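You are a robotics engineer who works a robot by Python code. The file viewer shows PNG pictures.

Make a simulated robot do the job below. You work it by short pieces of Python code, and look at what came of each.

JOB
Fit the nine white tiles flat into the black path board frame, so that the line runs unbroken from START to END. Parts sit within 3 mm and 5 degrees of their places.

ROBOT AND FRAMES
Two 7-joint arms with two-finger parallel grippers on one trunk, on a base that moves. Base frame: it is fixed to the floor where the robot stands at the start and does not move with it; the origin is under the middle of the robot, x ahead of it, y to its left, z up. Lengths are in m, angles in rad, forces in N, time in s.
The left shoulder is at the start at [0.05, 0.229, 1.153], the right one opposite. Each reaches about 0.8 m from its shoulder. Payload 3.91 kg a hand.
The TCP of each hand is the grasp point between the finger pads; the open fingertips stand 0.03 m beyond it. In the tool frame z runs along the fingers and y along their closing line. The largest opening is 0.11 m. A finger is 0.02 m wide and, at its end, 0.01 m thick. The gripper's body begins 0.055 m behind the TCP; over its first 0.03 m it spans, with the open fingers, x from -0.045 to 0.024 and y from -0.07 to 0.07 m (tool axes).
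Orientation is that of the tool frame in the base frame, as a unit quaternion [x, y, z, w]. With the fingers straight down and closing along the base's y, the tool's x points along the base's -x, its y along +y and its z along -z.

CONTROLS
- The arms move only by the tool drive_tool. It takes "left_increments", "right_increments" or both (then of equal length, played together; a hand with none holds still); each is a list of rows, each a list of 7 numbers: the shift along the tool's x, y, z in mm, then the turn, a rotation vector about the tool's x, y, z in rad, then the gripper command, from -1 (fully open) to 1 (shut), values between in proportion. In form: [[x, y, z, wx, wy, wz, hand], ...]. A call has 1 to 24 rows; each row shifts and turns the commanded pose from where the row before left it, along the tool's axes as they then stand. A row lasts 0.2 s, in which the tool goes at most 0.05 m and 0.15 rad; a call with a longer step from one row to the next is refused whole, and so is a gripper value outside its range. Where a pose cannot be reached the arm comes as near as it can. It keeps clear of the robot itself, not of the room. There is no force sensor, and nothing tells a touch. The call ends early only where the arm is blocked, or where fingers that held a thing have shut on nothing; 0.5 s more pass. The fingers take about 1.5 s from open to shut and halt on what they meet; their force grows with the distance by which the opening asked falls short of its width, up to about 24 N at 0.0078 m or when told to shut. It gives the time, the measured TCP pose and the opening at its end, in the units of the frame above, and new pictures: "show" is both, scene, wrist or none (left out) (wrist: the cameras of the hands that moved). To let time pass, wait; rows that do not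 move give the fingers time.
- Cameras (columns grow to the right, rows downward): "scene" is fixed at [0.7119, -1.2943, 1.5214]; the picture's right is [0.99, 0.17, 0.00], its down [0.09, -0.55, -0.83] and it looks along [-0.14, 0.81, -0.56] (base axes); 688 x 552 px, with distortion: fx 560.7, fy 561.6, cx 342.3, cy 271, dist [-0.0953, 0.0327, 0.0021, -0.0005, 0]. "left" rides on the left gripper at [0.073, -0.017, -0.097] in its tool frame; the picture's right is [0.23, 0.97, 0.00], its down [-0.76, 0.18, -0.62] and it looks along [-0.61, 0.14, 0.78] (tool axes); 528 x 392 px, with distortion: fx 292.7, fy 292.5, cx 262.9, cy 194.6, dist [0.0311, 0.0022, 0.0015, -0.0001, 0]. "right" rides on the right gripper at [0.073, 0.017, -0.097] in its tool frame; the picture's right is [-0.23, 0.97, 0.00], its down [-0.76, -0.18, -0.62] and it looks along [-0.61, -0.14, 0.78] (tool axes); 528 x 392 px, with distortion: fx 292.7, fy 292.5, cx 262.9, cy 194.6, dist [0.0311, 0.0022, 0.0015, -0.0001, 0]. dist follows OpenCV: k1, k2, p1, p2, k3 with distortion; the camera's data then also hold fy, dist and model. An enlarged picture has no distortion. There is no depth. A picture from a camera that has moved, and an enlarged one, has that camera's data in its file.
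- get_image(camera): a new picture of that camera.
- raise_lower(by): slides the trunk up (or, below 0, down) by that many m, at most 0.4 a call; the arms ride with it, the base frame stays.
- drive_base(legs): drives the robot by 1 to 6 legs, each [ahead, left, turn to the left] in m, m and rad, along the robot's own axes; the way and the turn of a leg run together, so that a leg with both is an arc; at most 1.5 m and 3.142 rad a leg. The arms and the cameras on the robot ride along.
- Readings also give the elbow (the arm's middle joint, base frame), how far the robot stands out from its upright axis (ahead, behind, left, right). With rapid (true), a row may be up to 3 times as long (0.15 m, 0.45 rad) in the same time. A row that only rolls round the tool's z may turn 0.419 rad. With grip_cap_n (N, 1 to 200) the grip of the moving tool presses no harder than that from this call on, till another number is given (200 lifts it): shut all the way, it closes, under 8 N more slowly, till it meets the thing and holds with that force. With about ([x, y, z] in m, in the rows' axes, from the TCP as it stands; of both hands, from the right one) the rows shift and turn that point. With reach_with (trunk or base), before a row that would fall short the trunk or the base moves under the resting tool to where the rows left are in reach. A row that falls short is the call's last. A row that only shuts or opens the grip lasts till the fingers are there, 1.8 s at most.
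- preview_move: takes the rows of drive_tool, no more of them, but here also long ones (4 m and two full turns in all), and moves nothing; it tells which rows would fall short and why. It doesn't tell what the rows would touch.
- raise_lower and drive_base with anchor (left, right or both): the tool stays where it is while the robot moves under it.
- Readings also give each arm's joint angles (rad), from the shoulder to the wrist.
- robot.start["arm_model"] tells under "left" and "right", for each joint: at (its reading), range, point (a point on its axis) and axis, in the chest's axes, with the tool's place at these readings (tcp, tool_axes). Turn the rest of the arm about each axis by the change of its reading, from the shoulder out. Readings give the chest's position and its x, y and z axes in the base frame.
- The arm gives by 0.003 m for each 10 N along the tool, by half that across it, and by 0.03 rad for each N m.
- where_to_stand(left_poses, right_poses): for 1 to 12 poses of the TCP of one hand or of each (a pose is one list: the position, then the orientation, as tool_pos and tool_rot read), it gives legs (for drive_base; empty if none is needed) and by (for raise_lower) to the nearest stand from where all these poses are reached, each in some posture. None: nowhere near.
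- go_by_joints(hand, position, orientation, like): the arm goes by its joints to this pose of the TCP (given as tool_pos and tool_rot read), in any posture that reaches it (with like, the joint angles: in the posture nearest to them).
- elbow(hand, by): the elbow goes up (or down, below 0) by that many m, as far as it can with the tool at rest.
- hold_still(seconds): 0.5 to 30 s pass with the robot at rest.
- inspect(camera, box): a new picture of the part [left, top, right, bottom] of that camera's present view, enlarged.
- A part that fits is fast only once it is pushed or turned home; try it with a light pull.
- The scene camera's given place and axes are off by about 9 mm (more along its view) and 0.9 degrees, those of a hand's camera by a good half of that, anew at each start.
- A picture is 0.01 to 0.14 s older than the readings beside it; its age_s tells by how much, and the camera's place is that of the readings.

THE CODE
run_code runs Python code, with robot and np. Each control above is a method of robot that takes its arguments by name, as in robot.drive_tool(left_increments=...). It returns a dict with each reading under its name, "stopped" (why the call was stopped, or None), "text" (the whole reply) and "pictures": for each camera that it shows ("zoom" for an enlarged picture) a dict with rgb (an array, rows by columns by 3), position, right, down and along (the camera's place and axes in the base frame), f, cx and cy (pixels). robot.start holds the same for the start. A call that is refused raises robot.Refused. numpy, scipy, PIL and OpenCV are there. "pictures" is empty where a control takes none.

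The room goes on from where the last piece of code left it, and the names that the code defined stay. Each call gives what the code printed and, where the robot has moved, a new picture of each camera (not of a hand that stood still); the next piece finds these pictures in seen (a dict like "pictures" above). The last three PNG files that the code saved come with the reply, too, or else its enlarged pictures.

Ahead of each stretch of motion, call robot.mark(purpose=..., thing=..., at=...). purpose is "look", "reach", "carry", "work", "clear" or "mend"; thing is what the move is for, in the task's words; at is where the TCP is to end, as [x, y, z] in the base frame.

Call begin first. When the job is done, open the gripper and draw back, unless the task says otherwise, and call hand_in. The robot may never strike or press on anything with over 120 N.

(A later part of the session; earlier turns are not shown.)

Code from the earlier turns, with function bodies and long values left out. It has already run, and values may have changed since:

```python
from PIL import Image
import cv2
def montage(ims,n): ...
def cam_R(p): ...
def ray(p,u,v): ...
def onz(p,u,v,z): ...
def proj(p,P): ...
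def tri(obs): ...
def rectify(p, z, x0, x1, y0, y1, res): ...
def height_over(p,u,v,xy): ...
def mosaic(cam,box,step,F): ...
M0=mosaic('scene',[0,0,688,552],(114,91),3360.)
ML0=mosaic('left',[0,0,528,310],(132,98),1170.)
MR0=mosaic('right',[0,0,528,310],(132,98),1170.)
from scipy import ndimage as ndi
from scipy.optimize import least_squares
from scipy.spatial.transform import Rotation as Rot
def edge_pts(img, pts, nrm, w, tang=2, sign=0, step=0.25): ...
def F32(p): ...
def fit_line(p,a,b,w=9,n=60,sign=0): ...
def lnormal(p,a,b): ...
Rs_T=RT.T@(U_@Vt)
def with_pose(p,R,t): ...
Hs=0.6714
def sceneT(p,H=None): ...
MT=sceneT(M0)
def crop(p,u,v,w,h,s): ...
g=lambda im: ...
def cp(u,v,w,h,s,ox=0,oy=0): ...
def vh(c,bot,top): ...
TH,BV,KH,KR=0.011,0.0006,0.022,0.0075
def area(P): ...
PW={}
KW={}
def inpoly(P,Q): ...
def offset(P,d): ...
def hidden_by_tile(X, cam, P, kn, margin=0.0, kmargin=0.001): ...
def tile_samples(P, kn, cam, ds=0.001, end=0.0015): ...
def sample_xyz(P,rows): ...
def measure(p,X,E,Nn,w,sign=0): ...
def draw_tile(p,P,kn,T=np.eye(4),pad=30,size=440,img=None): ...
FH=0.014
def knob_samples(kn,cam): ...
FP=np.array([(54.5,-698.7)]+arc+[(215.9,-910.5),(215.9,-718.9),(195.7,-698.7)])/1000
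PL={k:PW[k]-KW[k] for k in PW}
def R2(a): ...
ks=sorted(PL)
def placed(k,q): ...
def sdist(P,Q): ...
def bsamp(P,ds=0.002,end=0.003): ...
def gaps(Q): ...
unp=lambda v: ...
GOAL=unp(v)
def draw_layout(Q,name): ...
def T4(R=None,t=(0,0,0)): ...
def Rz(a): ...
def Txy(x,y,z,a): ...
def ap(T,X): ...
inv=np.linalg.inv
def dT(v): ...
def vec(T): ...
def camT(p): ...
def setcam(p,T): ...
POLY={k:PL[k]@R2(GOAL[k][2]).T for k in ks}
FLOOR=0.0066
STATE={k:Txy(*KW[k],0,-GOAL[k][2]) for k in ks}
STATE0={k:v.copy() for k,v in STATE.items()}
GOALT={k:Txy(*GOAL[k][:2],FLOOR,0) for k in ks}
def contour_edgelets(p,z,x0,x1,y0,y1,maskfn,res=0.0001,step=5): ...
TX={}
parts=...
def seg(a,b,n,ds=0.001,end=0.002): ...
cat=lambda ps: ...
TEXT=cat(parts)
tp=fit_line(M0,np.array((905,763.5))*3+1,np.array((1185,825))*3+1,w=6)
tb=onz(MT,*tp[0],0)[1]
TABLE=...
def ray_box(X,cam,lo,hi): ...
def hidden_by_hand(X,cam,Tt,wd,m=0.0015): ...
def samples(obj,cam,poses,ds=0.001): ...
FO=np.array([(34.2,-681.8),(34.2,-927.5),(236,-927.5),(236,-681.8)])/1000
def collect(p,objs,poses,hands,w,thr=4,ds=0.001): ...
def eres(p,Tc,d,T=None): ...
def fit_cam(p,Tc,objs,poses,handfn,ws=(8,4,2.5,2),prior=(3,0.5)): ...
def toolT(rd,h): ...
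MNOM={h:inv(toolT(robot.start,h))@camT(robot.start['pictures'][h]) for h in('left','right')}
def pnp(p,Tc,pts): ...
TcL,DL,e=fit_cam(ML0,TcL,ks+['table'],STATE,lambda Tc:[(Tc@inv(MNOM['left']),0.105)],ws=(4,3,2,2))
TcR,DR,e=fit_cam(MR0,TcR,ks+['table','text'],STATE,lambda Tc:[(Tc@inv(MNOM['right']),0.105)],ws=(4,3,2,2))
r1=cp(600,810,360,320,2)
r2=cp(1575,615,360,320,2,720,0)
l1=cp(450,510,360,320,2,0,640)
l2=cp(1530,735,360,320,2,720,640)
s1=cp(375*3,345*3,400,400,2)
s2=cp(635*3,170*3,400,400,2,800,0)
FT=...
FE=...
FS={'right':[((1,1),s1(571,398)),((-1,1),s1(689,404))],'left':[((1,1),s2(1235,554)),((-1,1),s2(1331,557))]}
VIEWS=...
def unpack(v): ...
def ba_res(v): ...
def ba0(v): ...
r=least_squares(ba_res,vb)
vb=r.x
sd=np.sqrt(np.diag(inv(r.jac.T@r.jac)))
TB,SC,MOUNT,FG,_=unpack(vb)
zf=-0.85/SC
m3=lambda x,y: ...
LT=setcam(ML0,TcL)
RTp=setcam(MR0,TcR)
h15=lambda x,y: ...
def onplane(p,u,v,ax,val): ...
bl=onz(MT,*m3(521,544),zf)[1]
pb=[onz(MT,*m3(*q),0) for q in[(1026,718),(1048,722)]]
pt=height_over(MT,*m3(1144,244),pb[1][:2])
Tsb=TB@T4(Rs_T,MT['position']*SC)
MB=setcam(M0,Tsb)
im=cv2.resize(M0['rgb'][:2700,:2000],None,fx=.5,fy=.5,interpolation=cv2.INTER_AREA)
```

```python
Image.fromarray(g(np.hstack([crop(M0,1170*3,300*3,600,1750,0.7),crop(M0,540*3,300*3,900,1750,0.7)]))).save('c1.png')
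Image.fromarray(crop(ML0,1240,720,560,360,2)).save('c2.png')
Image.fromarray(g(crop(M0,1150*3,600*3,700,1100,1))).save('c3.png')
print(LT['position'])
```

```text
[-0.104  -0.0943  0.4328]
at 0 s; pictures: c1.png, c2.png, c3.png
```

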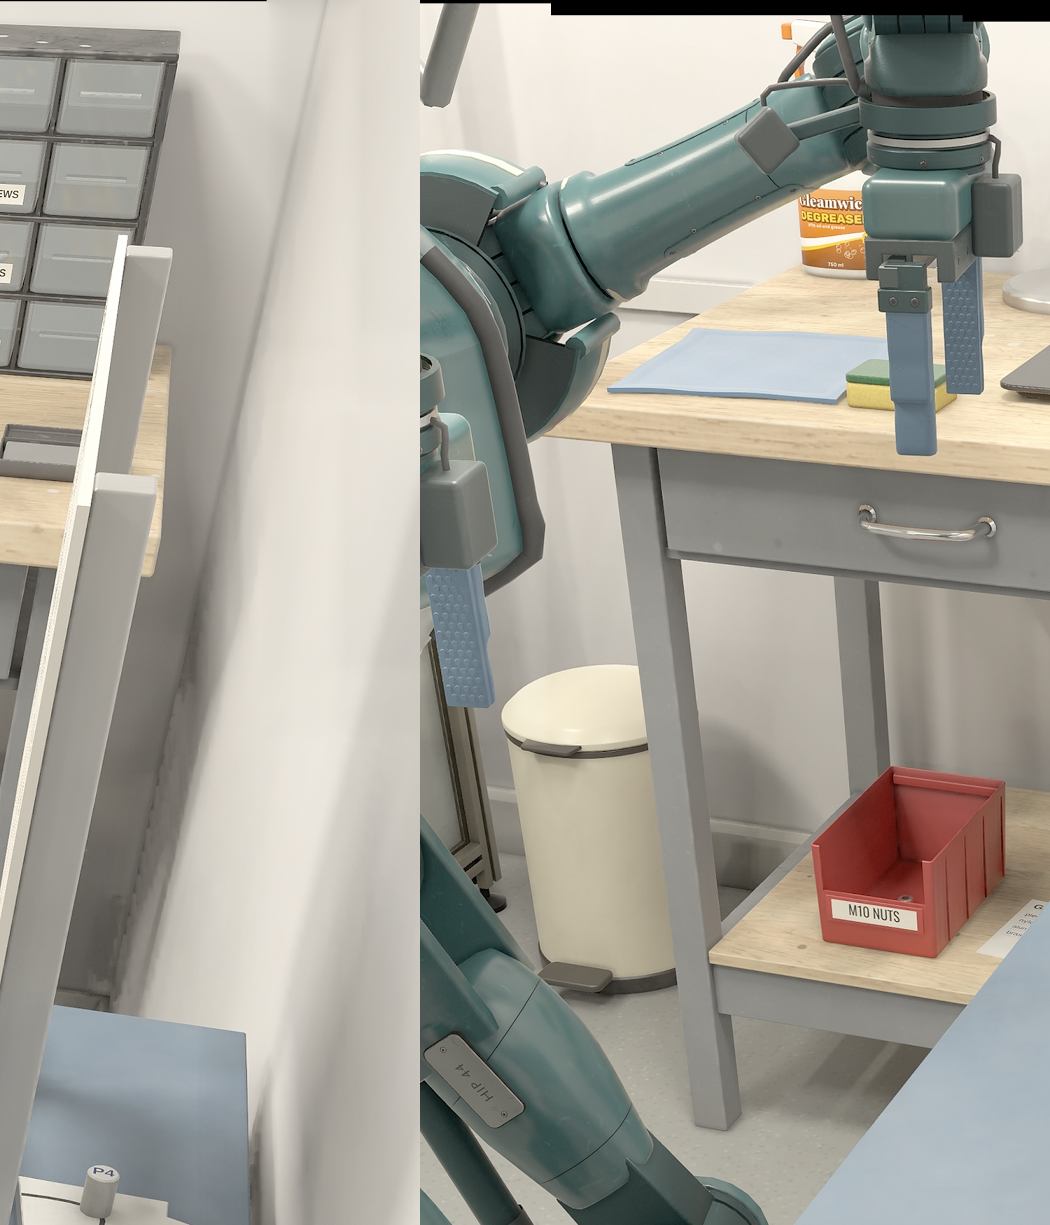

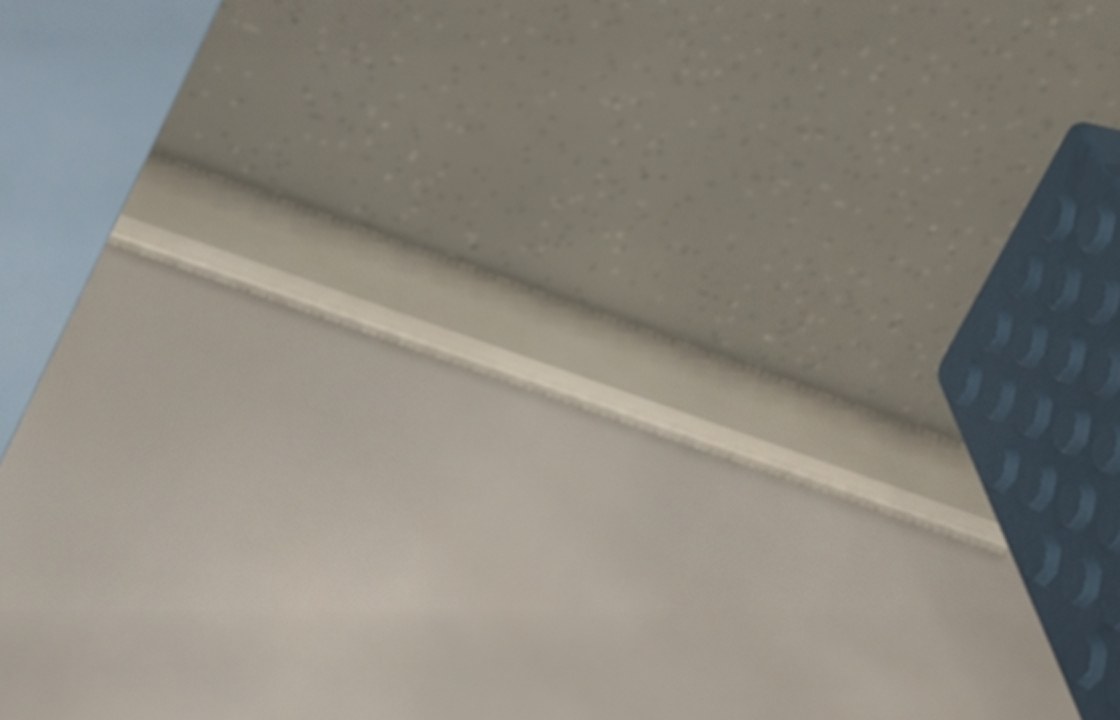

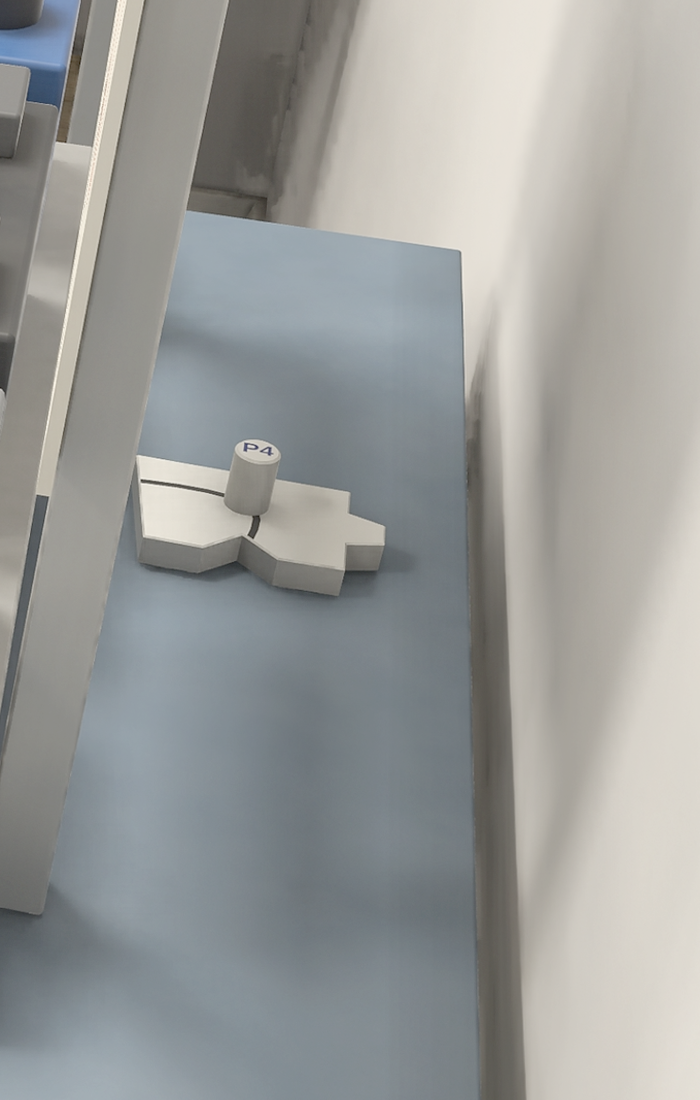

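```python
pc=setcam(MR0,MOUNT['right']);print('rail end',onz(pc,*h15(1320,650),-0.055),onplane(pc,*h15(1320,650),0,0.024),'finger base',onplane(pc,*h15(1263,632),1,0.0555))
def hand_view(h,sz=900):
    Tt=toolT(robot.start,h);c=proj(MB,ap(Tt,np.array([0.02,0,-0.11])))[0];hw=560 if h=='right' else 430;s=sz/(2*hw)
    im=g(cv2.warpAffine(M0['rgb'],np.array([[s,0,-(c[0]-hw*0.8)*s],[0,s,-(c[1]-hw)*s]]),(int(sz*0.8),sz))).copy()
    f=lambda X:[tuple(map(int,q)) for q in (proj(MB,ap(Tt,np.array(X,float)))-c+[hw*0.8,hw])*s]
    def box(lo,hi,col):
        import itertools
        V=list(itertools.product(*zip(lo,hi)));Q=f(V)
        for i in range(8):
            for j in (1,2,4):
                if not i&j: cv2.line(im,Q[i],Q[i|j],col,1,cv2.LINE_AA)
    box((-.024,-.05,-.105),(.024,.05,-.055),(255,0,0));box((-.045,-.025,-.105),(-.024,.025,-.06),(255,255,0))
    a=np.linspace(0,6.29,40)
    for z in(-.12,-.14):cv2.polylines(im,[np.array(f(np.c_[.032*np.cos(a),.032*np.sin(a),a*0+z]))],True,(0,255,0))
    ax=Tt[:3,:3].T@np.array(robot.start['arm_model'][h]['axis'][5]);e=np.cross(ax,[0,0,1])
    for sg in(-1,1):cv2.polylines(im,[np.array(f(np.array([0,0,-.19])+sg*.035*ax+.035*(np.outer(np.cos(a),e)+np.outer(np.sin(a),[0,0,1]))))],True,(255,0,255))
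    cv2.circle(im,f([MNOM[h][:3,3]])[0],4,(255,0,0),-1)
    return im
Image.fromarray(np.hstack([hand_view('right'),hand_view('left')])).save('c1.png')
```

```text
rail end [ 0.0207  0.0562 -0.055 ] [ 0.024   0.054  -0.0574] finger base [ 0.0171  0.0555 -0.0494]
at 0 s; pictures: c1.png
```

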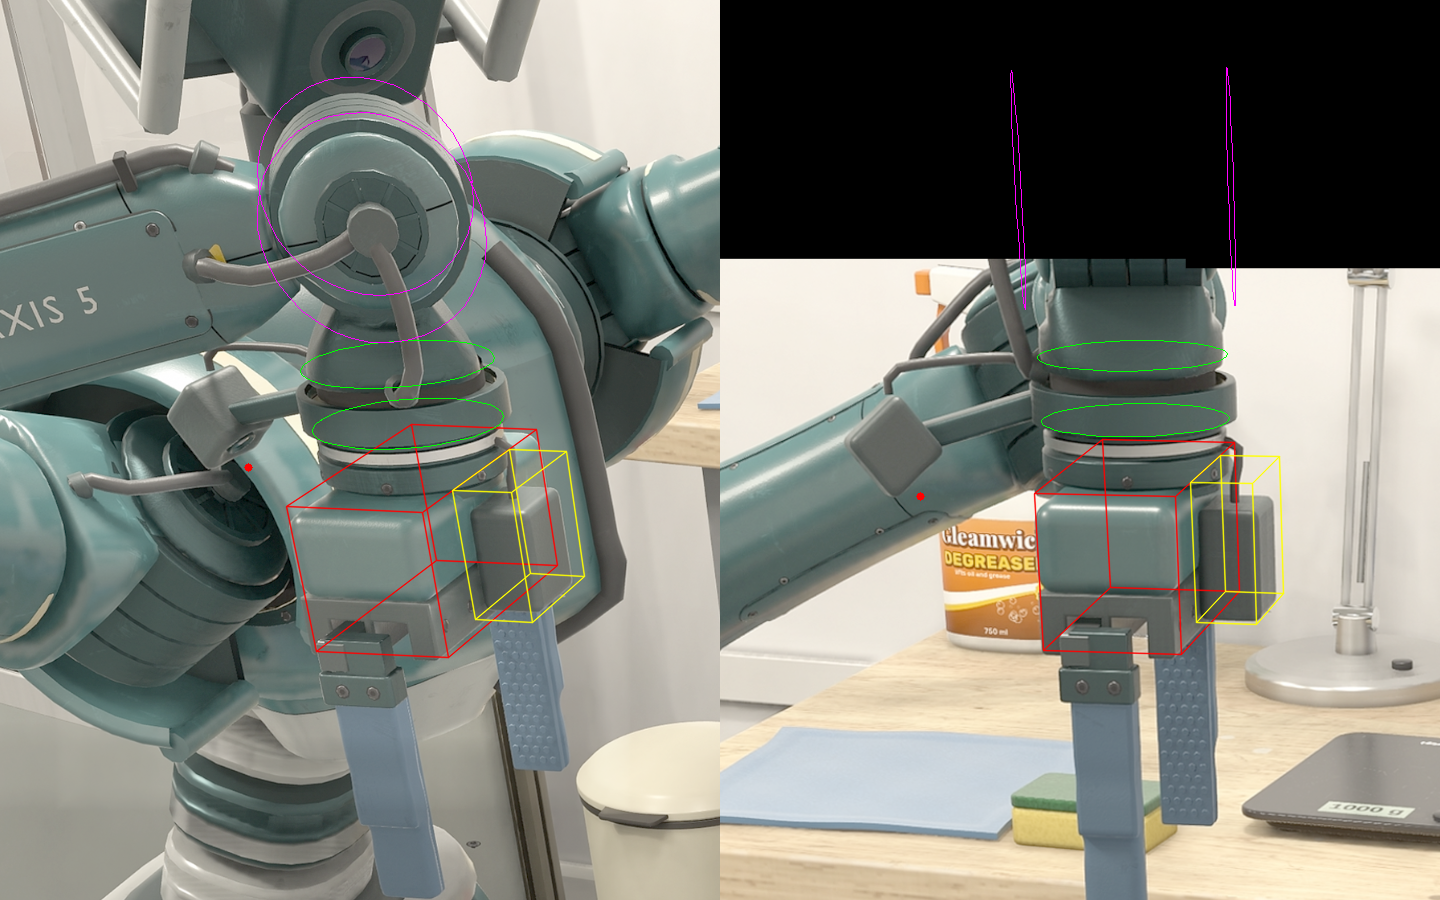

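```python
AM=robot.start['arm_model']
def fk(h,q):
    m=AM[h];T=np.eye(4);pts=[];axs=[]
    for i in range(7):
        p=np.array(m['point'][i]);a=np.array(m['axis'][i]);a=a/np.linalg.norm(a)
        pts.append(ap(T,p));axs.append(T[:3,:3]@a)
        R=Rot.from_rotvec(a*(q[i]-m['at'][i])).as_matrix();T=T@T4(R,p-R@p)
    return T@T4(np.array(m['tool_axes']).T,m['tcp']),np.array(pts),np.array(axs)
def swivel(h,pts):
    S,E,W=pts[1],pts[3],pts[5];u=(W-S)/np.linalg.norm(W-S);dn=np.array([0,0,-1.]);dn-=u*(dn@u);dn/=np.linalg.norm(dn)
    o=np.cross(u,dn)*(1 if h=='left' else -1);return np.degrees(np.arctan2((E-S)@o,(E-S)@dn))
def ik(h,Tc,sw,q0):
    rg=np.array(AM[h]['range'])
    def f(q):
        T,pts,_=fk(h,q);return np.r_[vec(inv(Tc)@T),0.2*(swivel(h,pts)-sw)]
    r=least_squares(f,np.clip(q0,rg[:,0]+1e-3,rg[:,1]-1e-3),bounds=(rg[:,0],rg[:,1]));return r.x,np.abs(r.fun[:6]).max(),r.fun[6]/0.2
for h in AM: print(h,swivel(h,fk(h,AM[h]['at'])[1]))
def handR(phi,tilt=0):
    # phi: heading of tool x (camera side), deg; tilt>0 swings the fingers toward that heading
    return Rz(np.radians(phi))@np.diag([1.,-1,-1])@Rot.from_rotvec([0,np.radians(tilt),0]).as_matrix()
def handT(gp,phi,tilt=0,gz=0.02):
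    R=handR(phi,tilt);return T4(R,np.array(gp)-gz*R[:,2])
print(handR(-90,50))
def check(h,stand,Tt,q0,sws=(20,55,90,120),zc=0.302,name=''):
    C=Txy(stand[0],stand[1],zc,np.radians(stand[2]))
    for sw in sws:
        q,e,es=ik(h,inv(C)@Tt,sw,q0);pts=ap(C,fk(h,q)[1]);print(name,sw,q.round(2),f'err {e:.1f} dsw {es:.0f} elbow',pts[3].round(3),'wrist',pts[5].round(3))
A=(0.01,0.39,-90)
for nm,gp,ph,ti in [('mid',(0.35,-0.0,0.22),-150,15),('entry',(0.562,-0.01,0.08),-90,50),('grasp',(0.556,-0.229,0.025),-90,50)]:
    check('left',A,handT(gp,ph,ti),[1,0.8,-0.5,1.5,-1,0.7,-0.5],name=nm)
F=(-0.13,-0.74,0)
check('left',F,handT((0.195,-0.801,0.032),181.3,50),[1.2,0.1,-1.3,1.0,-1,1.7,-1.8],name='place4')
```

```text
left 94.4635266744852
right 94.22475227892231
[[ 0.     -1.      0.    ]
 [-0.6428 -0.     -0.766 ]
 [ 0.766   0.     -0.6428]]
mid 20 [ 0.84  1.14 -0.23  1.98 -1.48  2.01 -0.35] err 1.5 dsw 33 elbow [0.519 0.228 0.227] wrist [0.4   0.031 0.421]
mid 55 [ 0.89  1.15 -0.29  1.97 -1.47  2.01 -0.35] err 0.0 dsw 0 elbow [0.52  0.227 0.234] wrist [0.397 0.027 0.423]
mid 90 [ 2.6   1.35 -2.31  1.97 -1.17  1.51 -0.48] err 0.0 dsw -0 elbow [0.538 0.286 0.365] wrist [0.397 0.027 0.423]
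mid 120 [-0.07  2.18  0.09  1.97 -0.82  1.14 -0.72] err 0.0 dsw -0 elbow [0.491 0.307 0.48 ] wrist [0.397 0.027 0.423]
entry 20 [ 2.97  2.54 -2.28  1.91 -2.11  1.38 -0.42] err 0.2 dsw 11 elbow [0.428 0.37  0.057] wrist [0.562 0.151 0.214]
entry 55 [ 2.63  2.31 -2.31  1.91 -1.92  1.06 -0.25] err 0.0 dsw 0 elbow [0.479 0.425 0.124] wrist [0.562 0.151 0.215]
entry 90 [ 1.89  2.01 -2.05  1.91 -1.69  0.57 -0.09] err 0.0 dsw 0 elbow [0.527 0.447 0.257] wrist [0.562 0.151 0.215]
entry 120 [ 0.8   1.95 -1.34  1.91 -1.3   0.14 -0.18] err 0.0 dsw 0 elbow [0.534 0.406 0.372] wrist [0.562 0.151 0.215]
grasp 20 [ 0.55  0.6   0.26  1.13 -2.39  1.07 -0.52] err 0.0 dsw 0 elbow [0.418 0.191 0.096] wrist [ 0.556 -0.068  0.16 ]
grasp 55 [ 0.55  0.92 -0.26  1.13 -2.02  0.8  -0.27] err 0.0 dsw -0 elbow [0.482 0.223 0.148] wrist [ 0.556 -0.068  0.16 ]
grasp 90 [ 0.96  1.17 -1.14  1.13 -1.61  0.48 -0.14] err 0.0 dsw 0 elbow [0.517 0.222 0.23 ] wrist [ 0.556 -0.068  0.16 ]
grasp 120 [ 1.64  1.14 -2.22  1.13 -0.93  0.21 -0.39] err 0.0 dsw -0 elbow [0.513 0.194 0.3  ] wrist [ 0.556 -0.068  0.16 ]
place4 20 [ 1.01 -0.04 -1.15  1.15 -1.42  2.01 -1.83] err 2.0 dsw 32 elbow [ 0.186 -0.543  0.145] wrist [ 0.354 -0.791  0.169]
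place4 55 [ 1.05 -0.05 -1.2   1.12 -1.38  2.01 -1.85] err 0.0 dsw 1 elbow [ 0.191 -0.546  0.154] wrist [ 0.356 -0.797  0.167]
place4 90 [ 1.36 -0.02 -1.71  1.12 -0.91  1.72 -1.98] err 0.0 dsw 0 elbow [ 0.222 -0.536  0.233] wrist [ 0.356 -0.797  0.167]
place4 120 [ 1.61 -0.11 -2.14  1.12 -0.48  1.54 -2.2 ] err 0.0 dsw -0 elbow [ 0.226 -0.563  0.303] wrist [ 0.356 -0.797  0.167]
at 0 s; pictures: none, as the robot has not moved
```

```python
A=(0.022,0.345,-65)
for nm,gp,ph,ti in [('mid',(0.38,0.0,0.2),-165,10),('entry',(0.562,-0.01,0.08),-90,50),('grasp',(0.556,-0.229,0.025),-90,50)]:
    check('left',A,handT(gp,ph,ti),[1.3,0.8,-1.3,1.5,-1,0.7,-0.5],sws=(55,90),name=nm)
check('right',A,handT((0.2954,-0.165,0.024),197,-17),[1.3,0.8,-1.3,1.5,2,-1.5,0.],sws=(55,75,90),name='pick3')
for F in [(-0.13,-0.74,0),(-0.14,-0.68,-10)]:
    check('right',F,handT((0.187,-0.733,0.031),109.5,-17),[1.3,0.8,-1.3,1.5,2,-1.5,2.5],sws=(55,75,90),name='place3')
    check('left',F,handT((0.195,-0.801,0.032),181.3,50),[1.2,0.1,-1.3,1.0,-1,1.7,-1.8],sws=(55,90),name='place4')
def pose7(T): return list(map(float,np.r_[T[:3,3],Rot.from_matrix(T[:3,:3]).as_quat()]))
r=robot.where_to_stand(left_poses=[pose7(TB@handT((0.562,-0.01,0.08),-90,50)),pose7(TB@handT((0.556,-0.229,0.025),-90,50))],right_poses=[pose7(TB@handT((0.2954,-0.165,0.024),197,-17))]);print(r)
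r=robot.where_to_stand(right_poses=[pose7(TB@handT((0.51,-0.734,0.024),180,0))],left_poses=[pose7(TB@handT((0.502,-0.62,0.024),-90,0))]);print(r)
```

```text
mid 55 [ 1.31  0.66 -0.86  1.7  -1.59  2.01 -0.76] err 0.2 dsw 4 elbow [0.517 0.245 0.249] wrist [0.416 0.01  0.407]
mid 90 [ 1.81  0.8  -1.56  1.7  -1.25  1.61 -0.82] err 0.0 dsw 0 elbow [0.534 0.281 0.356] wrist [0.415 0.009 0.407]
entry 55 [ 0.3   0.93 -0.14  1.82 -2.01  1.03 -0.15] err 0.0 dsw -0 elbow [0.506 0.433 0.129] wrist [0.562 0.151 0.215]
entry 90 [ 0.97  1.33 -1.16  1.82 -1.8   0.57  0.07] err 0.0 dsw 0 elbow [0.554 0.449 0.257] wrist [0.562 0.151 0.215]
grasp 55 [ 1.05  0.46 -0.84  0.84 -1.95  0.73 -0.36] err 0.0 dsw 0 elbow [0.47  0.22  0.171] wrist [ 0.556 -0.068  0.16 ]
grasp 90 [ 1.3   0.55 -1.53  0.84 -1.44  0.49 -0.3 ] err 0.0 dsw -0 elbow [0.494 0.218 0.23 ] wrist [ 0.556 -0.068  0.16 ]
pick3 55 [ 1.18  0.03 -1.05  0.94  1.14 -1.48 -0.67] err 0.0 dsw -0 elbow [-0.035 -0.058  0.194] wrist [ 0.237 -0.183  0.225]
pick3 75 [ 1.33  0.09 -1.37  0.94  1.45 -1.32 -0.62] err 0.0 dsw -0 elbow [-0.044 -0.075  0.232] wrist [ 0.237 -0.183  0.225]
pick3 90 [ 1.45  0.1  -1.62  0.94  1.68 -1.2  -0.62] err 0.0 dsw 0 elbow [-0.043 -0.081  0.263] wrist [ 0.237 -0.183  0.225]
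place3 55 [ 1.21  0.07 -1.5   1.89  1.2  -2.01  3.  ] err 0.8 dsw 17 elbow [ 0.211 -0.972  0.192] wrist [ 0.167 -0.677  0.232]
place3 75 [ 1.22  0.07 -1.51  1.89  1.21 -2.    3.  ] err 0.3 dsw -2 elbow [ 0.212 -0.97   0.197] wrist [ 0.167 -0.675  0.232]
place3 90 [ 1.31  0.07 -1.58  1.88  1.29 -1.91  3.  ] err 1.8 dsw -11 elbow [ 0.22  -0.972  0.222] wrist [ 0.169 -0.675  0.232]
place4 55 [ 1.05 -0.05 -1.2   1.12 -1.38  2.01 -1.85] err 0.0 dsw 1 elbow [ 0.191 -0.546  0.154] wrist [ 0.356 -0.797  0.167]
place4 90 [ 1.36 -0.02 -1.71  1.12 -0.91  1.72 -1.98] err 0.0 dsw 0 elbow [ 0.222 -0.536  0.233] wrist [ 0.356 -0.797  0.167]
place3 55 [ 1.19  0.1  -1.48  1.9   1.12 -2.01  2.78] err 0.7 dsw 16 elbow [ 0.152 -0.975  0.189] wrist [ 0.167 -0.677  0.232]
place3 75 [ 1.25  0.09 -1.53  1.9   1.18 -1.96  2.81] err 0.0 dsw 0 elbow [ 0.158 -0.975  0.205] wrist [ 0.167 -0.675  0.232]
place3 90 [ 1.46  0.08 -1.71  1.9   1.34 -1.76  2.88] err 0.0 dsw -0 elbow [ 0.172 -0.974  0.265] wrist [ 0.167 -0.675  0.232]
place4 55 [ 1.05 -0.01 -1.16  1.08 -1.37  1.94 -1.79] err 0.0 dsw 0 elbow [ 0.214 -0.532  0.155] wrist [ 0.356 -0.797  0.167]
place4 90 [ 1.35  0.03 -1.69  1.08 -0.88  1.65 -1.92] err 0.0 dsw -0 elbow [ 0.245 -0.526  0.233] wrist [ 0.356 -0.797  0.167]
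{'stopped': None, 'text': 'legs: [[0.675, 0.375, 0.0], [0.0, 0.0, -1.047]]\nby: -0.1', 'legs': [[0.675, 0.375, 0.0], [0.0, 0.0, -1.047]], 'by': -0.1, 'pictures': {}}
{'stopped': None, 'text': 'legs: None\nby: None', 'legs': None, 'by': None, 'pictures': {}}
at 0 s; pictures: scene
```

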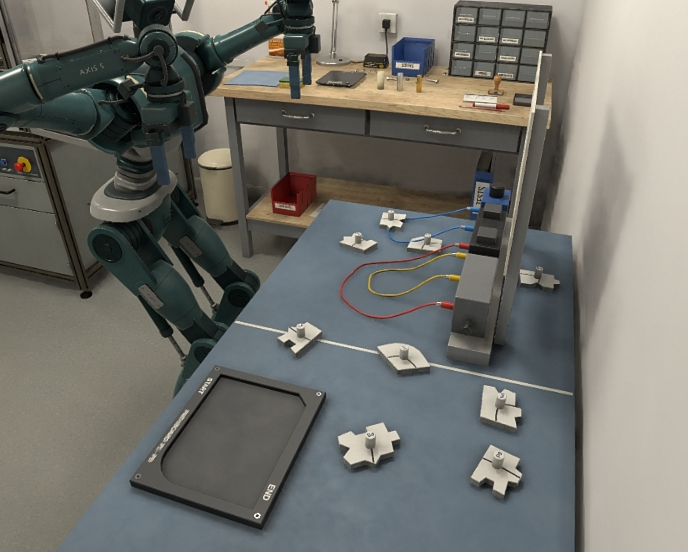

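```python
def leg_T(l):
    x,y,t=l
    if abs(t)<1e-6: return Txy(x,y,0,0)
    return Txy((x*np.sin(t)-y*(1-np.cos(t)))/t,(x*(1-np.cos(t))+y*np.sin(t))/t,0,t)
def T_leg(T):
    t=np.arctan2(T[1,0],T[0,0])
    if abs(t)<1e-6: return [float(T[0,3]),float(T[1,3]),0.]
    V=np.array([[np.sin(t),-(1-np.cos(t))],[1-np.cos(t),np.sin(t)]])/t;x,y=np.linalg.solve(V,T[:2,3]);return [float(x),float(y),float(t)]
def xyh(T): return np.array([T[0,3],T[1,3],np.degrees(np.arctan2(T[1,0],T[0,0]))])
RD=robot.start
def baseT(rd): x,y,t=rd['robot x, y, heading'];return Txy(x,y,0,t)
def wts(l=None,r=None):
    kw={}
    if l:kw['left_poses']=[pose7(TB@T) for T in l]
    if r:kw['right_poses']=[pose7(TB@T) for T in r]
    o=robot.where_to_stand(**kw)
    if o['legs'] is None: return None
    T=baseT(RD)
    for lg in o['legs']:T=T@leg_T(lg)
    return xyh(inv(TB)@T).round(3),o['by']
for a in (0.3,0.35,0.4,0.45,0.51):
    print(a,'R',wts(r=[handT((a,-0.734,0.024),180,0)]),'L',wts(l=[handT((a,-0.62,0.024),-90,0)]))
for ti in (15,30,45):
    print(ti,wts(r=[handT((0.51,-0.734,0.024),0,ti)]),wts(r=[handT((0.51,-0.734,0.024),0,ti)],l=[handT((0.502,-0.62,0.024),0,ti)]))
```

```text
0.3 R (array([-0.194, -0.301,  9.669]), 0.0) L (array([-0.205, -0.683, -5.342]), 0.0)
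0.35 R (array([-0.182, -0.375,  9.669]), 0.0) L (array([ -0.218,  -0.609, -20.354]), 0.0)
0.4 R (array([-0.169, -0.448,  9.669]), 0.0) L (array([ -0.231,  -0.535, -50.319]), 0.0)
0.45 R (array([-0.218, -0.609, 39.692]), 0.0) L (array([ -0.218,  -0.609, -50.319]), 0.0)
0.51 R (array([-0.218, -0.609, 69.658]), 0.0) L (array([ -0.169,  -0.448, -80.342]), -0.2)
15 (array([-0.218, -0.609, 39.692]), -0.1) None
30 (array([-0.182, -0.375, 24.681]), 0.0) (array([-0.157, -0.522, -5.342]), -0.1)
45 (array([-0.182, -0.375,  9.669]), -0.1) (array([-0.157, -0.522, -5.342]), -0.1)
at 0 s; pictures: scene
```

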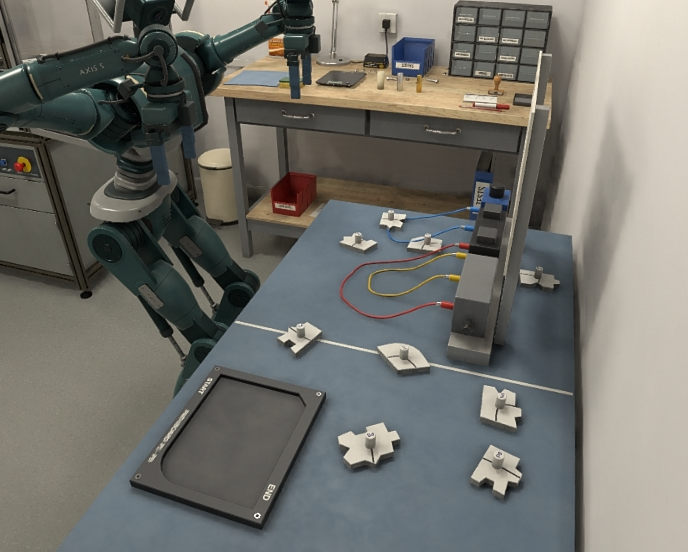

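```python
def rescale(s):
    global FP,FO,TH,BV,KH,KR,FH,FLOOR,Hs,MT,TEXT,TABLE,TOTS
    def sT(T): T=T.copy();T[:3,3]*=s;return T
    FP=FP*s;FO=FO*s;TH*=s;BV*=s;KH*=s;KR*=s;FH*=s;FLOOR*=s;Hs*=s;MT=sceneT(M0);TOTS*=s
    TEXT=(TEXT[0]*s,)+TEXT[1:];TABLE=(TABLE[0]*s,)+TABLE[1:]
    for k in ks:
        POLY[k]=POLY[k]*s;TX[k]=(TX[k][0]*s,)+TX[k][1:];STATE[k]=sT(STATE[k]);STATE0[k]=sT(STATE0[k]);GOALT[k]=sT(GOALT[k])
    for V in VIEWS:
        V['poses']={k:sT(T) for k,T in V['poses'].items()}
        for d in V['D'].values(): d['X']=d['X']*s
TOTS=1.0;rescale(SC);vb[4]=0;SC=1
def show(rd):
    print('t',rd['time_s'],'stopped',rd['stopped'],'base',xyh(inv(TB)@baseT(rd)).round(3),'chest',ap(inv(TB),np.array(rd['chest position'])).round(3),'out',rd.get('stands out'))
    for h in('left','right'):
        T=inv(TB)@toolT(rd,h);print(' ',h,'gp',ap(T,np.array([0,0,.02])).round(4),'z',T[:3,2].round(3),'w',rd[h+'_grip_width'],'q',rd[h+'_joint angles'],'elbow',ap(inv(TB),np.array(rd[h+'_elbow'])).round(3),'sw %.0f'%swivel(h,fk(h,rd[h+'_joint angles'])[1]))
def leg_to(st,frm=None):
    Tg=TB@Txy(st[0],st[1],-TB[2,3],np.radians(st[2]));T0=baseT(RD) if frm is None else TB@Txy(frm[0],frm[1],-TB[2,3],np.radians(frm[2]))
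    return T_leg(inv(T0)@Tg)
A=(0.005,0.34,-65)
lg=np.array(leg_to(A));print(lg)
robot.mark(purpose='reach',thing='white tiles P3 and P4',at=ap(TB,STATE['P3'][:3,3]+[0,0,0.044]).tolist())
B0=baseT(RD)
RD=robot.drive_base(legs=[(lg*0.5).tolist()]);show(RD)
err=xyh(inv(B0@leg_T(lg*0.5))@baseT(RD));print('off',err)
if RD['stopped'] is None and np.linalg.norm(err[:2])<0.04:
    RD=robot.drive_base(legs=[leg_to(A)]);show(RD)
print(RD['text'])
```

```text
[ 0.2091  0.6635 -1.3032]
t 3.5 stopped None base [ -0.301   0.186 -26.943] chest [-0.299  0.188  0.303] out [0.461, 0.295, 0.311, 0.586]
  left gp [ 0.0587 -0.0234  0.3149] z [-0.002 -0.002 -1.   ] w 0.11 q [1.979, 0.127, -1.379, 1.374, -1.204, 1.873, -1.799] elbow [0.11  0.257 0.428] sw 95
  right gp [-0.2464 -0.2899  0.2714] z [ 0.002 -0.    -1.   ] w 0.1103 q [0.614, 1.983, -0.175, 2.14, 2.119, -1.765, 0.459] elbow [-0.538 -0.268  0.415] sw 94
off [ 0.0017 -0.0024  0.7227]
t 7.2 stopped None base [  0.011   0.344 -64.471] chest [0.011 0.345 0.304] out [0.461, 0.295, 0.311, 0.586]
  left gp [ 0.1678 -0.0402  0.3152] z [ 0.002 -0.001 -1.   ] w 0.11 q [1.979, 0.127, -1.379, 1.374, -1.204, 1.873, -1.799] elbow [0.379 0.154 0.428] sw 95
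  right gp [-0.2357 -0.0671  0.2716] z [ 0.002 -0.001 -1.   ] w 0.1103 q [0.614, 1.983, -0.175, 2.14, 2.119, -1.766, 0.459] elbow [-0.455  0.127  0.413] sw 94
time_s: 7.2
left_tool_pos: [0.6251, -0.0282, 1.1854]
left_tool_rot: [0.603, 0.798, 0.0, 0.001]
left_grip_width: 0.11
left_joint angles: [1.979, 0.127, -1.379, 1.374, -1.204, 1.873, -1.799]
left_elbow: [0.8654, 0.1279, 1.2785]
right_tool_pos: [0.2228, 0.0126, 1.1418]
right_tool_rot: [0.602, 0.799, 0.0, 0.001]
right_grip_width: 0.1103
right_joint angles: [0.614, 1.983, -0.175, 2.14, 2.119, -1.766, 0.459]
right_elbow: [0.0387, 0.2408, 1.2629]
trunk travel left (down, up): [-0.373, 0.13]
robot x, y, heading: [0.5351, 0.3764, -1.293]
stands out: [0.461, 0.295, 0.311, 0.586]
chest position: [0.5345, 0.3778, 1.154]
chest axes: [[0.2749, -0.9615, 0.0001], [0.9615, 0.2749, 0.0004], [-0.0004, 0.0, 1.0]]
at 7 s; pictures: scene, right, left
```

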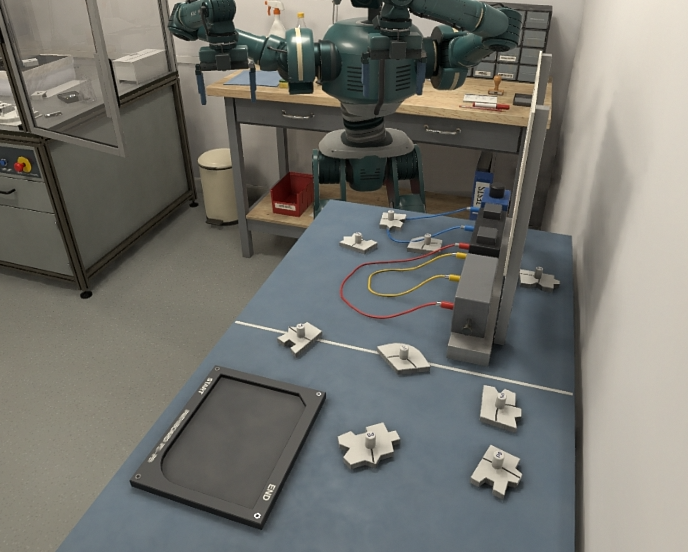

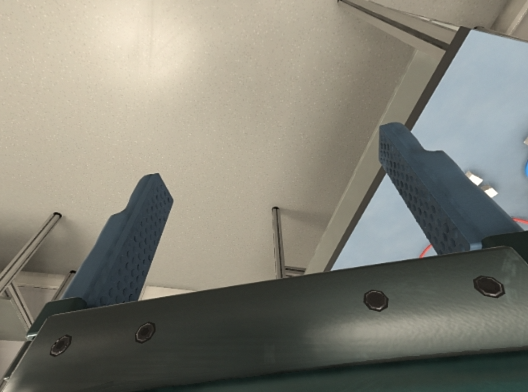

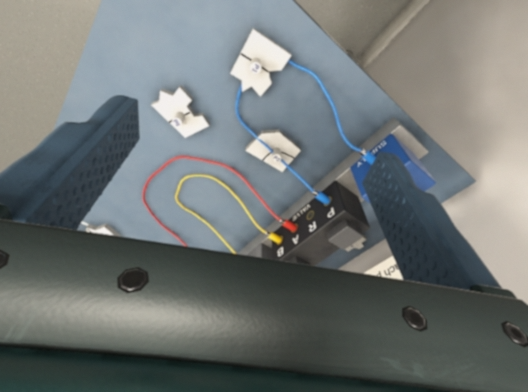

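```python
def snap(h,z=3):
    sw,sh={2:(264,196),3:(176,130),4:(132,98)}[z]
    return mosaic(h,[0,0,528,300 if z==2 else (2*sh-16 if z==3 else 270)],(sw,sh),292.7*z)
def toolTT(h,rd=None): return inv(TB)@toolT(RD if rd is None else rd,h)
def locate(h,p,objs=None,add=True,ws=(10,5,2.5,2),poses=None):
    poses=dict(STATE) if poses is None else poses
    objs=list(poses)+['table','text'] if objs is None else objs
    Tc0=toolTT(h)@MOUNT[h];gw=RD[h+'_grip_width']
    Tc,D,e=fit_cam(p,Tc0,objs,poses,lambda Tc:[(Tc@inv(MOUNT[h]),gw)],ws=ws)
    Tt=Tc@inv(MOUNT[h]);T0=toolTT(h)
    print('locate',h,'res %.2f'%e,{o:(len(d['q']),int(d['tot'])) for o,d in D.items()},'vs reading',((Tt[:3,3]-T0[:3,3])*1000).round(2),vec(T4(Tt[:3,:3]@T0[:3,:3].T))[3:].round(2))
    if add: VIEWS.append(dict(h=h,p={k:p[k] for k in('f','cx','cy')},D=D,poses=poses,Tt=toolT(RD,h)))
    return Tc
ML1=snap('left',4);Tc=locate('left',ML1,ws=(16,8,4,2.5,2));L1=setcam(ML1,Tc)
Image.fromarray(cv2.resize(ML1['rgb'],None,fx=2/3,fy=2/3,interpolation=cv2.INTER_AREA)).save('c1.png')
pr=setcam(seen['right'],toolTT('right')@MOUNT['right']);print('other legs',onz(pr,57,215,-.85),onz(pr,72,272,-.85),onz(pr,276,208,-.85))
```

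```text
locate left res 0.16 {'P1': (261, 261), 'P3': (411, 421), 'P4': (136, 403), 'P8': (318, 324)} vs reading [ 2.37  1.25 -0.4 ] [-0.12  0.21 -0.02]
other legs [-1.1147 -1.3098 -0.85  ] [-1.1188 -1.8258 -0.85  ] [ 0.0631 -1.0156 -0.85  ]
at 7 s; pictures: c1.png
```

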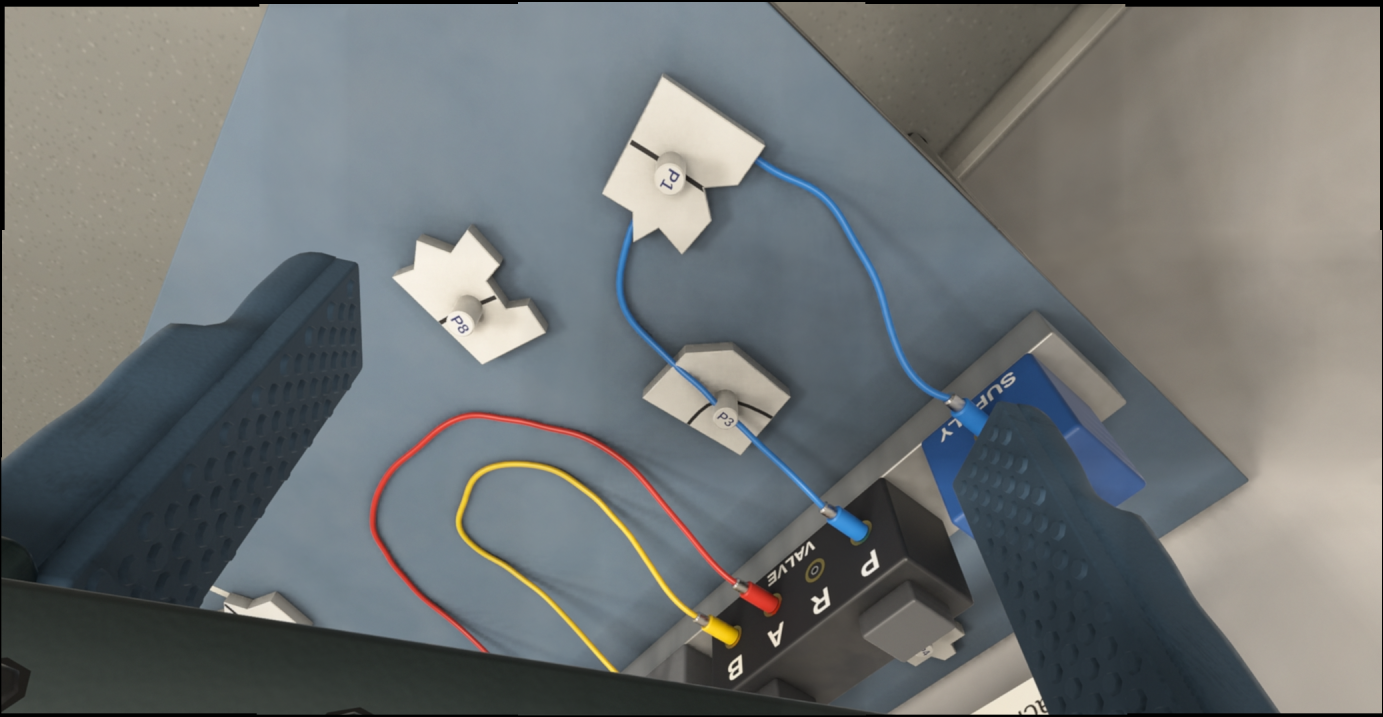

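```python
VIEWS[-1]['D'].pop('P4',None)
def run_ba():
    global vb,TB,MOUNT,FG
    v=np.r_[vb,np.zeros(20+6*len(VIEWS)-len(vb))]
    # start each view's noise at its own best pose
    TB_,s,M,fg,nz=unpack(v)
    for i,V in enumerate(VIEWS):
        f=lambda n:np.concatenate([eres(V['p'],inv(TB_)@V['Tt']@dT(n)@M[V['h']],d,V['poses'].get(o)) for o,d in V['D'].items()]+[n*np.repeat([.1,.5],3)])
        v[20+6*i:26+6*i]=least_squares(f,nz[i],loss='soft_l1',f_scale=0.5).x
    r=least_squares(ba_res,v,max_nfev=30);vb=r.x;sd=np.sqrt(np.diag(inv(r.jac.T@r.jac)))
    TB,s,MOUNT,FG,nz=unpack(vb);rescale(s);vb[4]=0
    print('TB',vb[:4].round(2),'scale',round(TOTS,4),sd[:5].round(2));print(vb[5:17].reshape(2,6).round(2),FG.round(2));print(nz.round(2)[-8:])
run_ba()
def viewcam(i): return inv(TB)@VIEWS[i]['Tt']@dT(unpack(vb)[4][i])@MOUNT[VIEWS[i]['h']]
LT=setcam(ML0,viewcam(0));L1=setcam(ML1,viewcam(2));cc=cp(1240,720,560,360,2)
def az(p,u,p2,u2):
    o,d=ray(p,*u);o2,d2=ray(p2,*u2);t=np.linalg.solve(np.c_[d[[0,2]],-d2[[0,2]]],(o2-o)[[0,2]]);return (o+t[0]*d)[[0,2]]
print('floor line',onz(LT,*cc(560,300),-TB[2,3]),onz(L1,*h15(1010,78),-TB[2,3]))
print('skirt front top',az(LT,cc(560,367),L1,h15(1035,87)),'back',az(LT,cc(560,393),L1,h15(1045,93)))
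print('table corner',onz(L1,*h15(1248,480),0),'plinth',onz(L1,*h15(1038,311),0),'blue box',onplane(L1,*h15(1030,354),0,0.405),onplane(L1,*h15(1144,483),1,-0.03),'panel low',onplane(L1,*h15(950,675),0,0.472))
Image.fromarray(crop(ML1,1560,150,400,290,3)).save('c1.png')
```

```text
TB [465.73  38.79 850.9   -9.6 ] scale 0.9907 [0.34 0.42 0.69 0.05 1.21]
[[-4.79  3.32  3.45 -0.42 -0.47 -0.12]
 [ 8.29 -2.13 -1.95  0.42  0.5   0.48]] [-0.26  1.23 -0.05]
[[ 0.48 -0.15  0.55 -0.11 -0.04  0.06]
 [ 0.04  0.23 -0.66  0.05 -0.   -0.05]
 [-0.23  0.47  0.1   0.04  0.01 -0.06]]
floor line [ 0.6197  0.4922 -0.8509] [ 0.6196  0.1271 -0.8509]
skirt front top [ 0.6333 -0.7925] back [ 0.6471 -0.7846]
table corner [0.6155 0.0034 0.    ] plinth [ 0.403  -0.0111 -0.    ] blue box [ 0.405  -0.028   0.0251] [ 0.4749 -0.03    0.0867] panel low [ 0.472  -0.1742  0.1278]
at 7 s; pictures: c1.png
```

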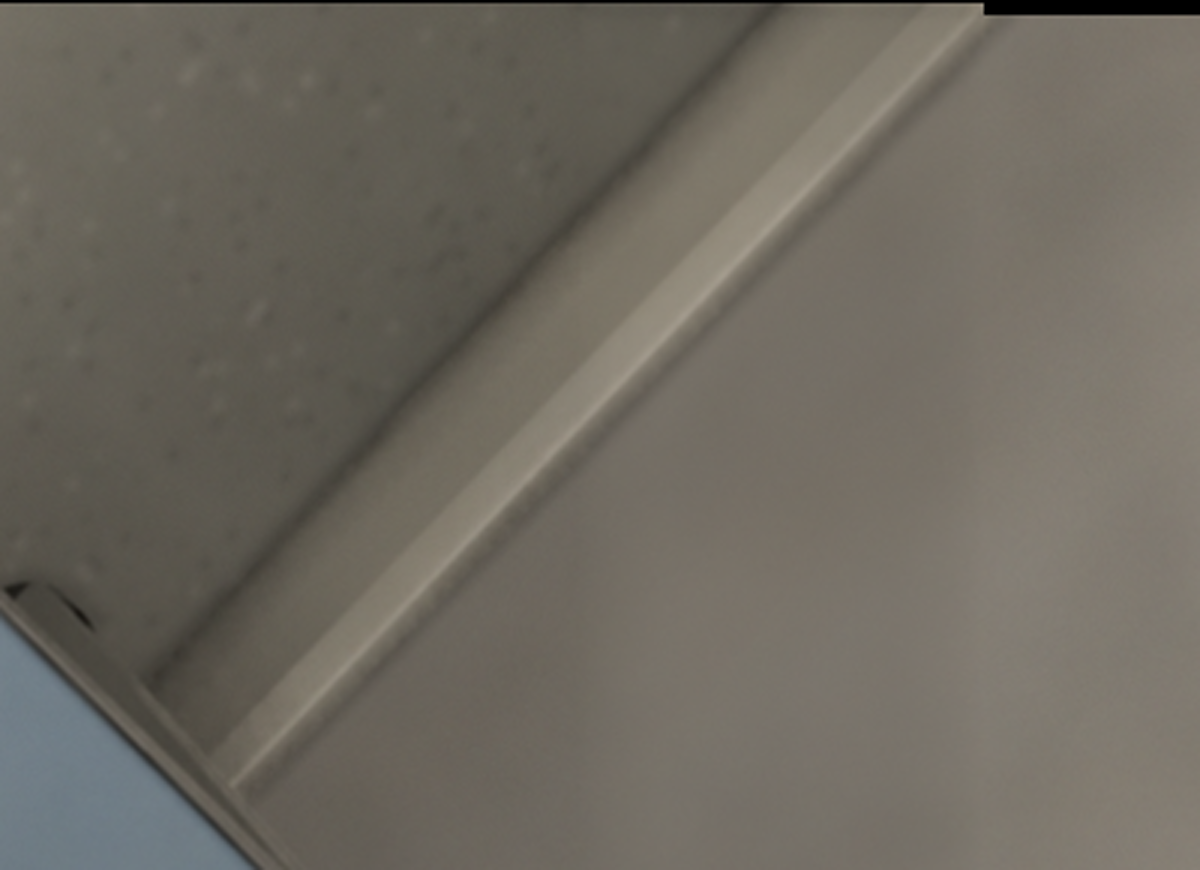

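```python
from scipy.interpolate import PchipInterpolator
def hand_params(T):
    y=T[:3,1];phi=np.degrees(np.arctan2(y[1],y[0]))+90
    z=Rz(np.radians(-phi))@T[:3,2];return np.r_[ap(T,np.array([0,0,.02])),phi,np.degrees(np.arctan2(z[0],-z[2]))]
gcmd=lambda w:float(np.clip(1-2*w/0.11,-1,1))
GRIP={'left':-1.,'right':-1.}
def make_path(T0,wps,T1=None):
    # wps: [x,y,z,phi,tilt] with phi unwrapped from the first; T1: exact end pose
    p0=hand_params(T0);W=np.array(wps,float);p0[3]+=360*np.round((W[0,3]-p0[3])/360);W=np.vstack([p0,W])
    d=np.diff(W,axis=0);L=np.maximum(np.linalg.norm(d[:,:3],axis=1)/0.045,np.radians(np.hypot(d[:,3],d[:,4]))/0.14)+1e-6
    s=np.r_[0,np.cumsum(L)]/L.sum();f=PchipInterpolator(s,W)
    H=lambda w:handT(w[:3],w[3],w[4])
    e0=vec(inv(H(W[0]))@T0);e1=np.zeros(6) if T1 is None else vec(inv(H(W[-1]))@T1)
    return lambda u:H(f(u))@dT(e0*(1-u)+e1*u)
def ease(n):
    k=min(3.,n/2);i=np.arange(n)+0.5;v=np.minimum(1,np.minimum(i,n-i)/k);return np.r_[0,np.cumsum(v)]/v.sum()
def path_rows(P,n):
    Ts=[P(u) for u in ease(n)];R=np.array([vec(inv(a)@b) for a,b in zip(Ts,Ts[1:])]);R[:,3:]=np.radians(R[:,3:]);return R
def nrows(P,vmax=45,wmax=0.145):
    for n in range(2,60):
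        R=path_rows(P,n)
        if np.linalg.norm(R[:,:3],axis=1).max()<=vmax and np.linalg.norm(R[:,3:],axis=1).max()<=wmax: return n
def plan(paths,grip={},vmax=45,nmin=2):
    n=max([nmin]+[nrows(P,vmax) for P in paths.values()]);kw={}
    for h,P in paths.items():
        kw[h+'_increments']=np.c_[path_rows(P,n),np.full(n,grip.get(h,GRIP[h]))].tolist()
    return kw
def play(kw,quiet=False,**ex):
    global RD
    n=len(next(iter(kw.values())));m=int(np.ceil(n/24));b=np.linspace(0,n,m+1).round().astype(int)
    for i,j in zip(b,b[1:]):
        RD={**RD,**robot.drive_tool(**{k:v[i:j] for k,v in kw.items()},**ex)}
        for k,v in kw.items(): GRIP[k.split('_')[0]]=v[j-1][6]
        if RD['stopped']: print('STOPPED',RD['text']);break
    if not quiet: show(RD)
    return RD['stopped'] is None
def preview(kw):
    n=len(next(iter(kw.values())))
    if n>24:
        def mrg(v):
            out=[]
            for i in range(0,n,2):
                T=np.eye(4)
                for r_ in v[i:i+2]:T=T@dT(np.r_[r_[:3],np.degrees(r_[3:6])])
                w=vec(T);out.append(np.r_[w[:3],np.radians(w[3:]),r_[6]].tolist())
            return out
        kw={k:mrg(v) for k,v in kw.items()}
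    t=robot.preview_move(**kw)['text'];print(n,'rows:',t);return t.startswith('every row is in reach')
def boxpts(lo,hi,n=5):
    return np.stack(np.meshgrid(*[np.linspace(a,b,n) for a,b in zip(lo,hi)]),-1).reshape(-1,3)
def hand_pts(h,w):
    a=np.linspace(0,6.283,16);cy=-0.019 if h=='left' else 0.019
    return np.vstack([boxpts((-.01,-w/2-.011,0),(.01,w/2+.011,.03)),boxpts((-.014,-w/2-.017,-.055),(.014,w/2+.017,0.005)),boxpts((-.024,-.056,-.104),(.024,.056,-.055),7),boxpts((-.045,-.025,-.1),(-.024,.025,-.06)),
        boxpts((.066,cy-.017,-.13),(.1,cy+.017,-.095))]+[np.c_[.035*np.cos(a),.035*np.sin(a),a*0+z] for z in np.arange(-.105,-.226,-.015)])
OBS={'wall':((.631,-2,-1),(1,2,2)),'panel':((.470,-.482,.155),(.478,-.054,.43)),'post':((.476,-.098,0),(.497,-.074,.43)),'post2':((.476,-.459,0),(.497,-.437,.43)),
     'devices':((.40,-.50,0),(.476,-.026,.125)),'plinth':((.40,-.523,0),(.476,-.01,.026)),'knob':((.42,-.535,.03),(.45,-.49,.065)),'plugs':((.365,-.46,.03),(.41,-.04,.075)),'table':((0,-1.06,-.05),(.617,0,0))}
def clearance(h,P,w,n=40):
    X=hand_pts(h,w);out={}
    for k,(lo,hi) in OBS.items():
        ds=[np.linalg.norm(np.maximum(0,np.maximum(np.array(lo)-Y,Y-np.array(hi))),axis=1).min() for Y in (ap(P(u),X) for u in np.linspace(0,1,n))]
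        if min(ds)<0.06: out[k]=(round(min(ds)*1000),round(int(np.argmin(ds))/(n-1),2))
    return out
k3=STATE['P3'][:3,3];print(k3,STATE['P4'][:3,3],hand_params(toolTT('left')),hand_params(toolTT('right')))
print('hose',onz(L1,*h15(675,365),0.011),onz(L1,*h15(825,510),0.055))
PLf=make_path(toolTT('left'),[(0.37,0.025,0.24,180,8),(0.52,0.02,0.165,240,35),(0.564,-0.02,0.10,270,50)])
PRt=make_path(toolTT('right'),[(0.20,-0.16,0.13,183,-14),(k3[0],k3[1],0.065,195,-17)])
print(clearance('left',PLf,0.06),clearance('right',PRt,0.05))
kw=plan({'left':PLf,'right':PRt},{'left':gcmd(0.06),'right':gcmd(0.04)});preview(kw)
```

```text
[ 0.2947 -0.1647  0.    ] [ 0.5428 -0.2281  0.    ] [  0.1683  -0.0395   0.3145 115.4491  -0.0914] [ -0.2351  -0.0664   0.2709 115.6095  -0.0915]
hose [ 0.2564 -0.1653  0.011 ] [ 0.3746 -0.1668  0.055 ]
{'wall': (6, 0.92), 'panel': (22, 0.67), 'post': (42, 0.67), 'devices': (37, 0.92)} {'plugs': (49, 1.0), 'table': (53, 1.0)}
24 rows: right hand would fall short: row 16, 17, 18, 19, 20, 21, 22, 23 (row 16: joint 1, 2 at its end (1 is at the shoulder); short by 0.015 m and 0.035 rad; another posture of the arm reaches the last pose; with reach_with the robot looks for a place from which the rows are in reach)
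at 7 s; pictures: scene
```

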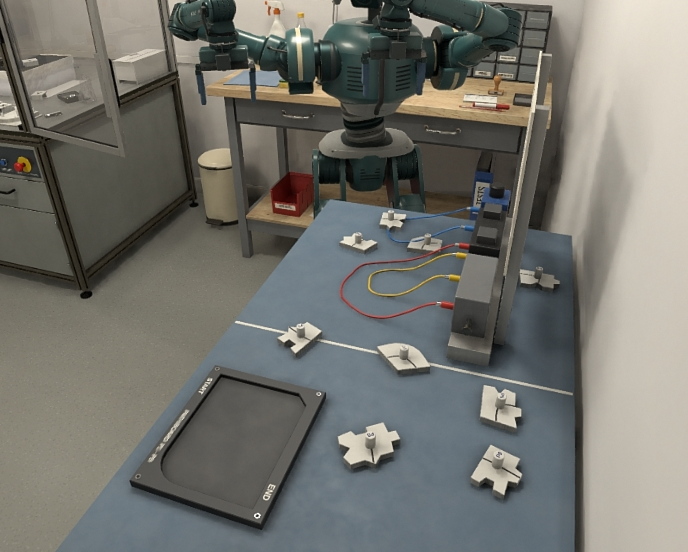

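```python
PLf=make_path(toolTT('left'),[(0.36,0.03,0.24,185,8),(0.515,0.025,0.165,255,36),(0.562,-0.02,0.10,270,50)])
print(clearance('left',PLf,0.06))
for mid in [(-0.12,-0.13,0.16,140,-4),(-0.15,-0.12,0.12,135,-4),(-0.18,-0.1,0.10,130,-4),(-0.2,-0.09,0.08,130,-8)]:
    PRt=make_path(toolTT('right'),[mid,(0.15,-0.16,0.08,183,-14),(k3[0],k3[1],0.07,195,-17)])
    print(mid);kw=plan({'right':PRt},{'right':gcmd(0.04)});preview(kw)
preview(plan({'left':PLf},{'left':gcmd(0.06)}))
```

```text
{'wall': (13, 1.0), 'panel': (25, 0.72), 'post': (46, 0.72), 'devices': (32, 0.95)}
(-0.12, -0.13, 0.16, 140, -4)
17 rows: right hand would fall short: row 12, 13, 14, 15, 16, 17 (row 12: joint 1, 2 at its end (1 is at the shoulder); short by 0.033 m and 0.07 rad; another posture of the arm reaches the last pose; with reach_with the robot looks for a place from which the rows are in reach)
(-0.15, -0.12, 0.12, 135, -4)
19 rows: every row is in reach
(-0.18, -0.1, 0.1, 130, -4)
21 rows: every row is in reach
(-0.2, -0.09, 0.08, 130, -8)
24 rows: every row is in reach
24 rows: every row is in reach
at 7 s; pictures: scene
```

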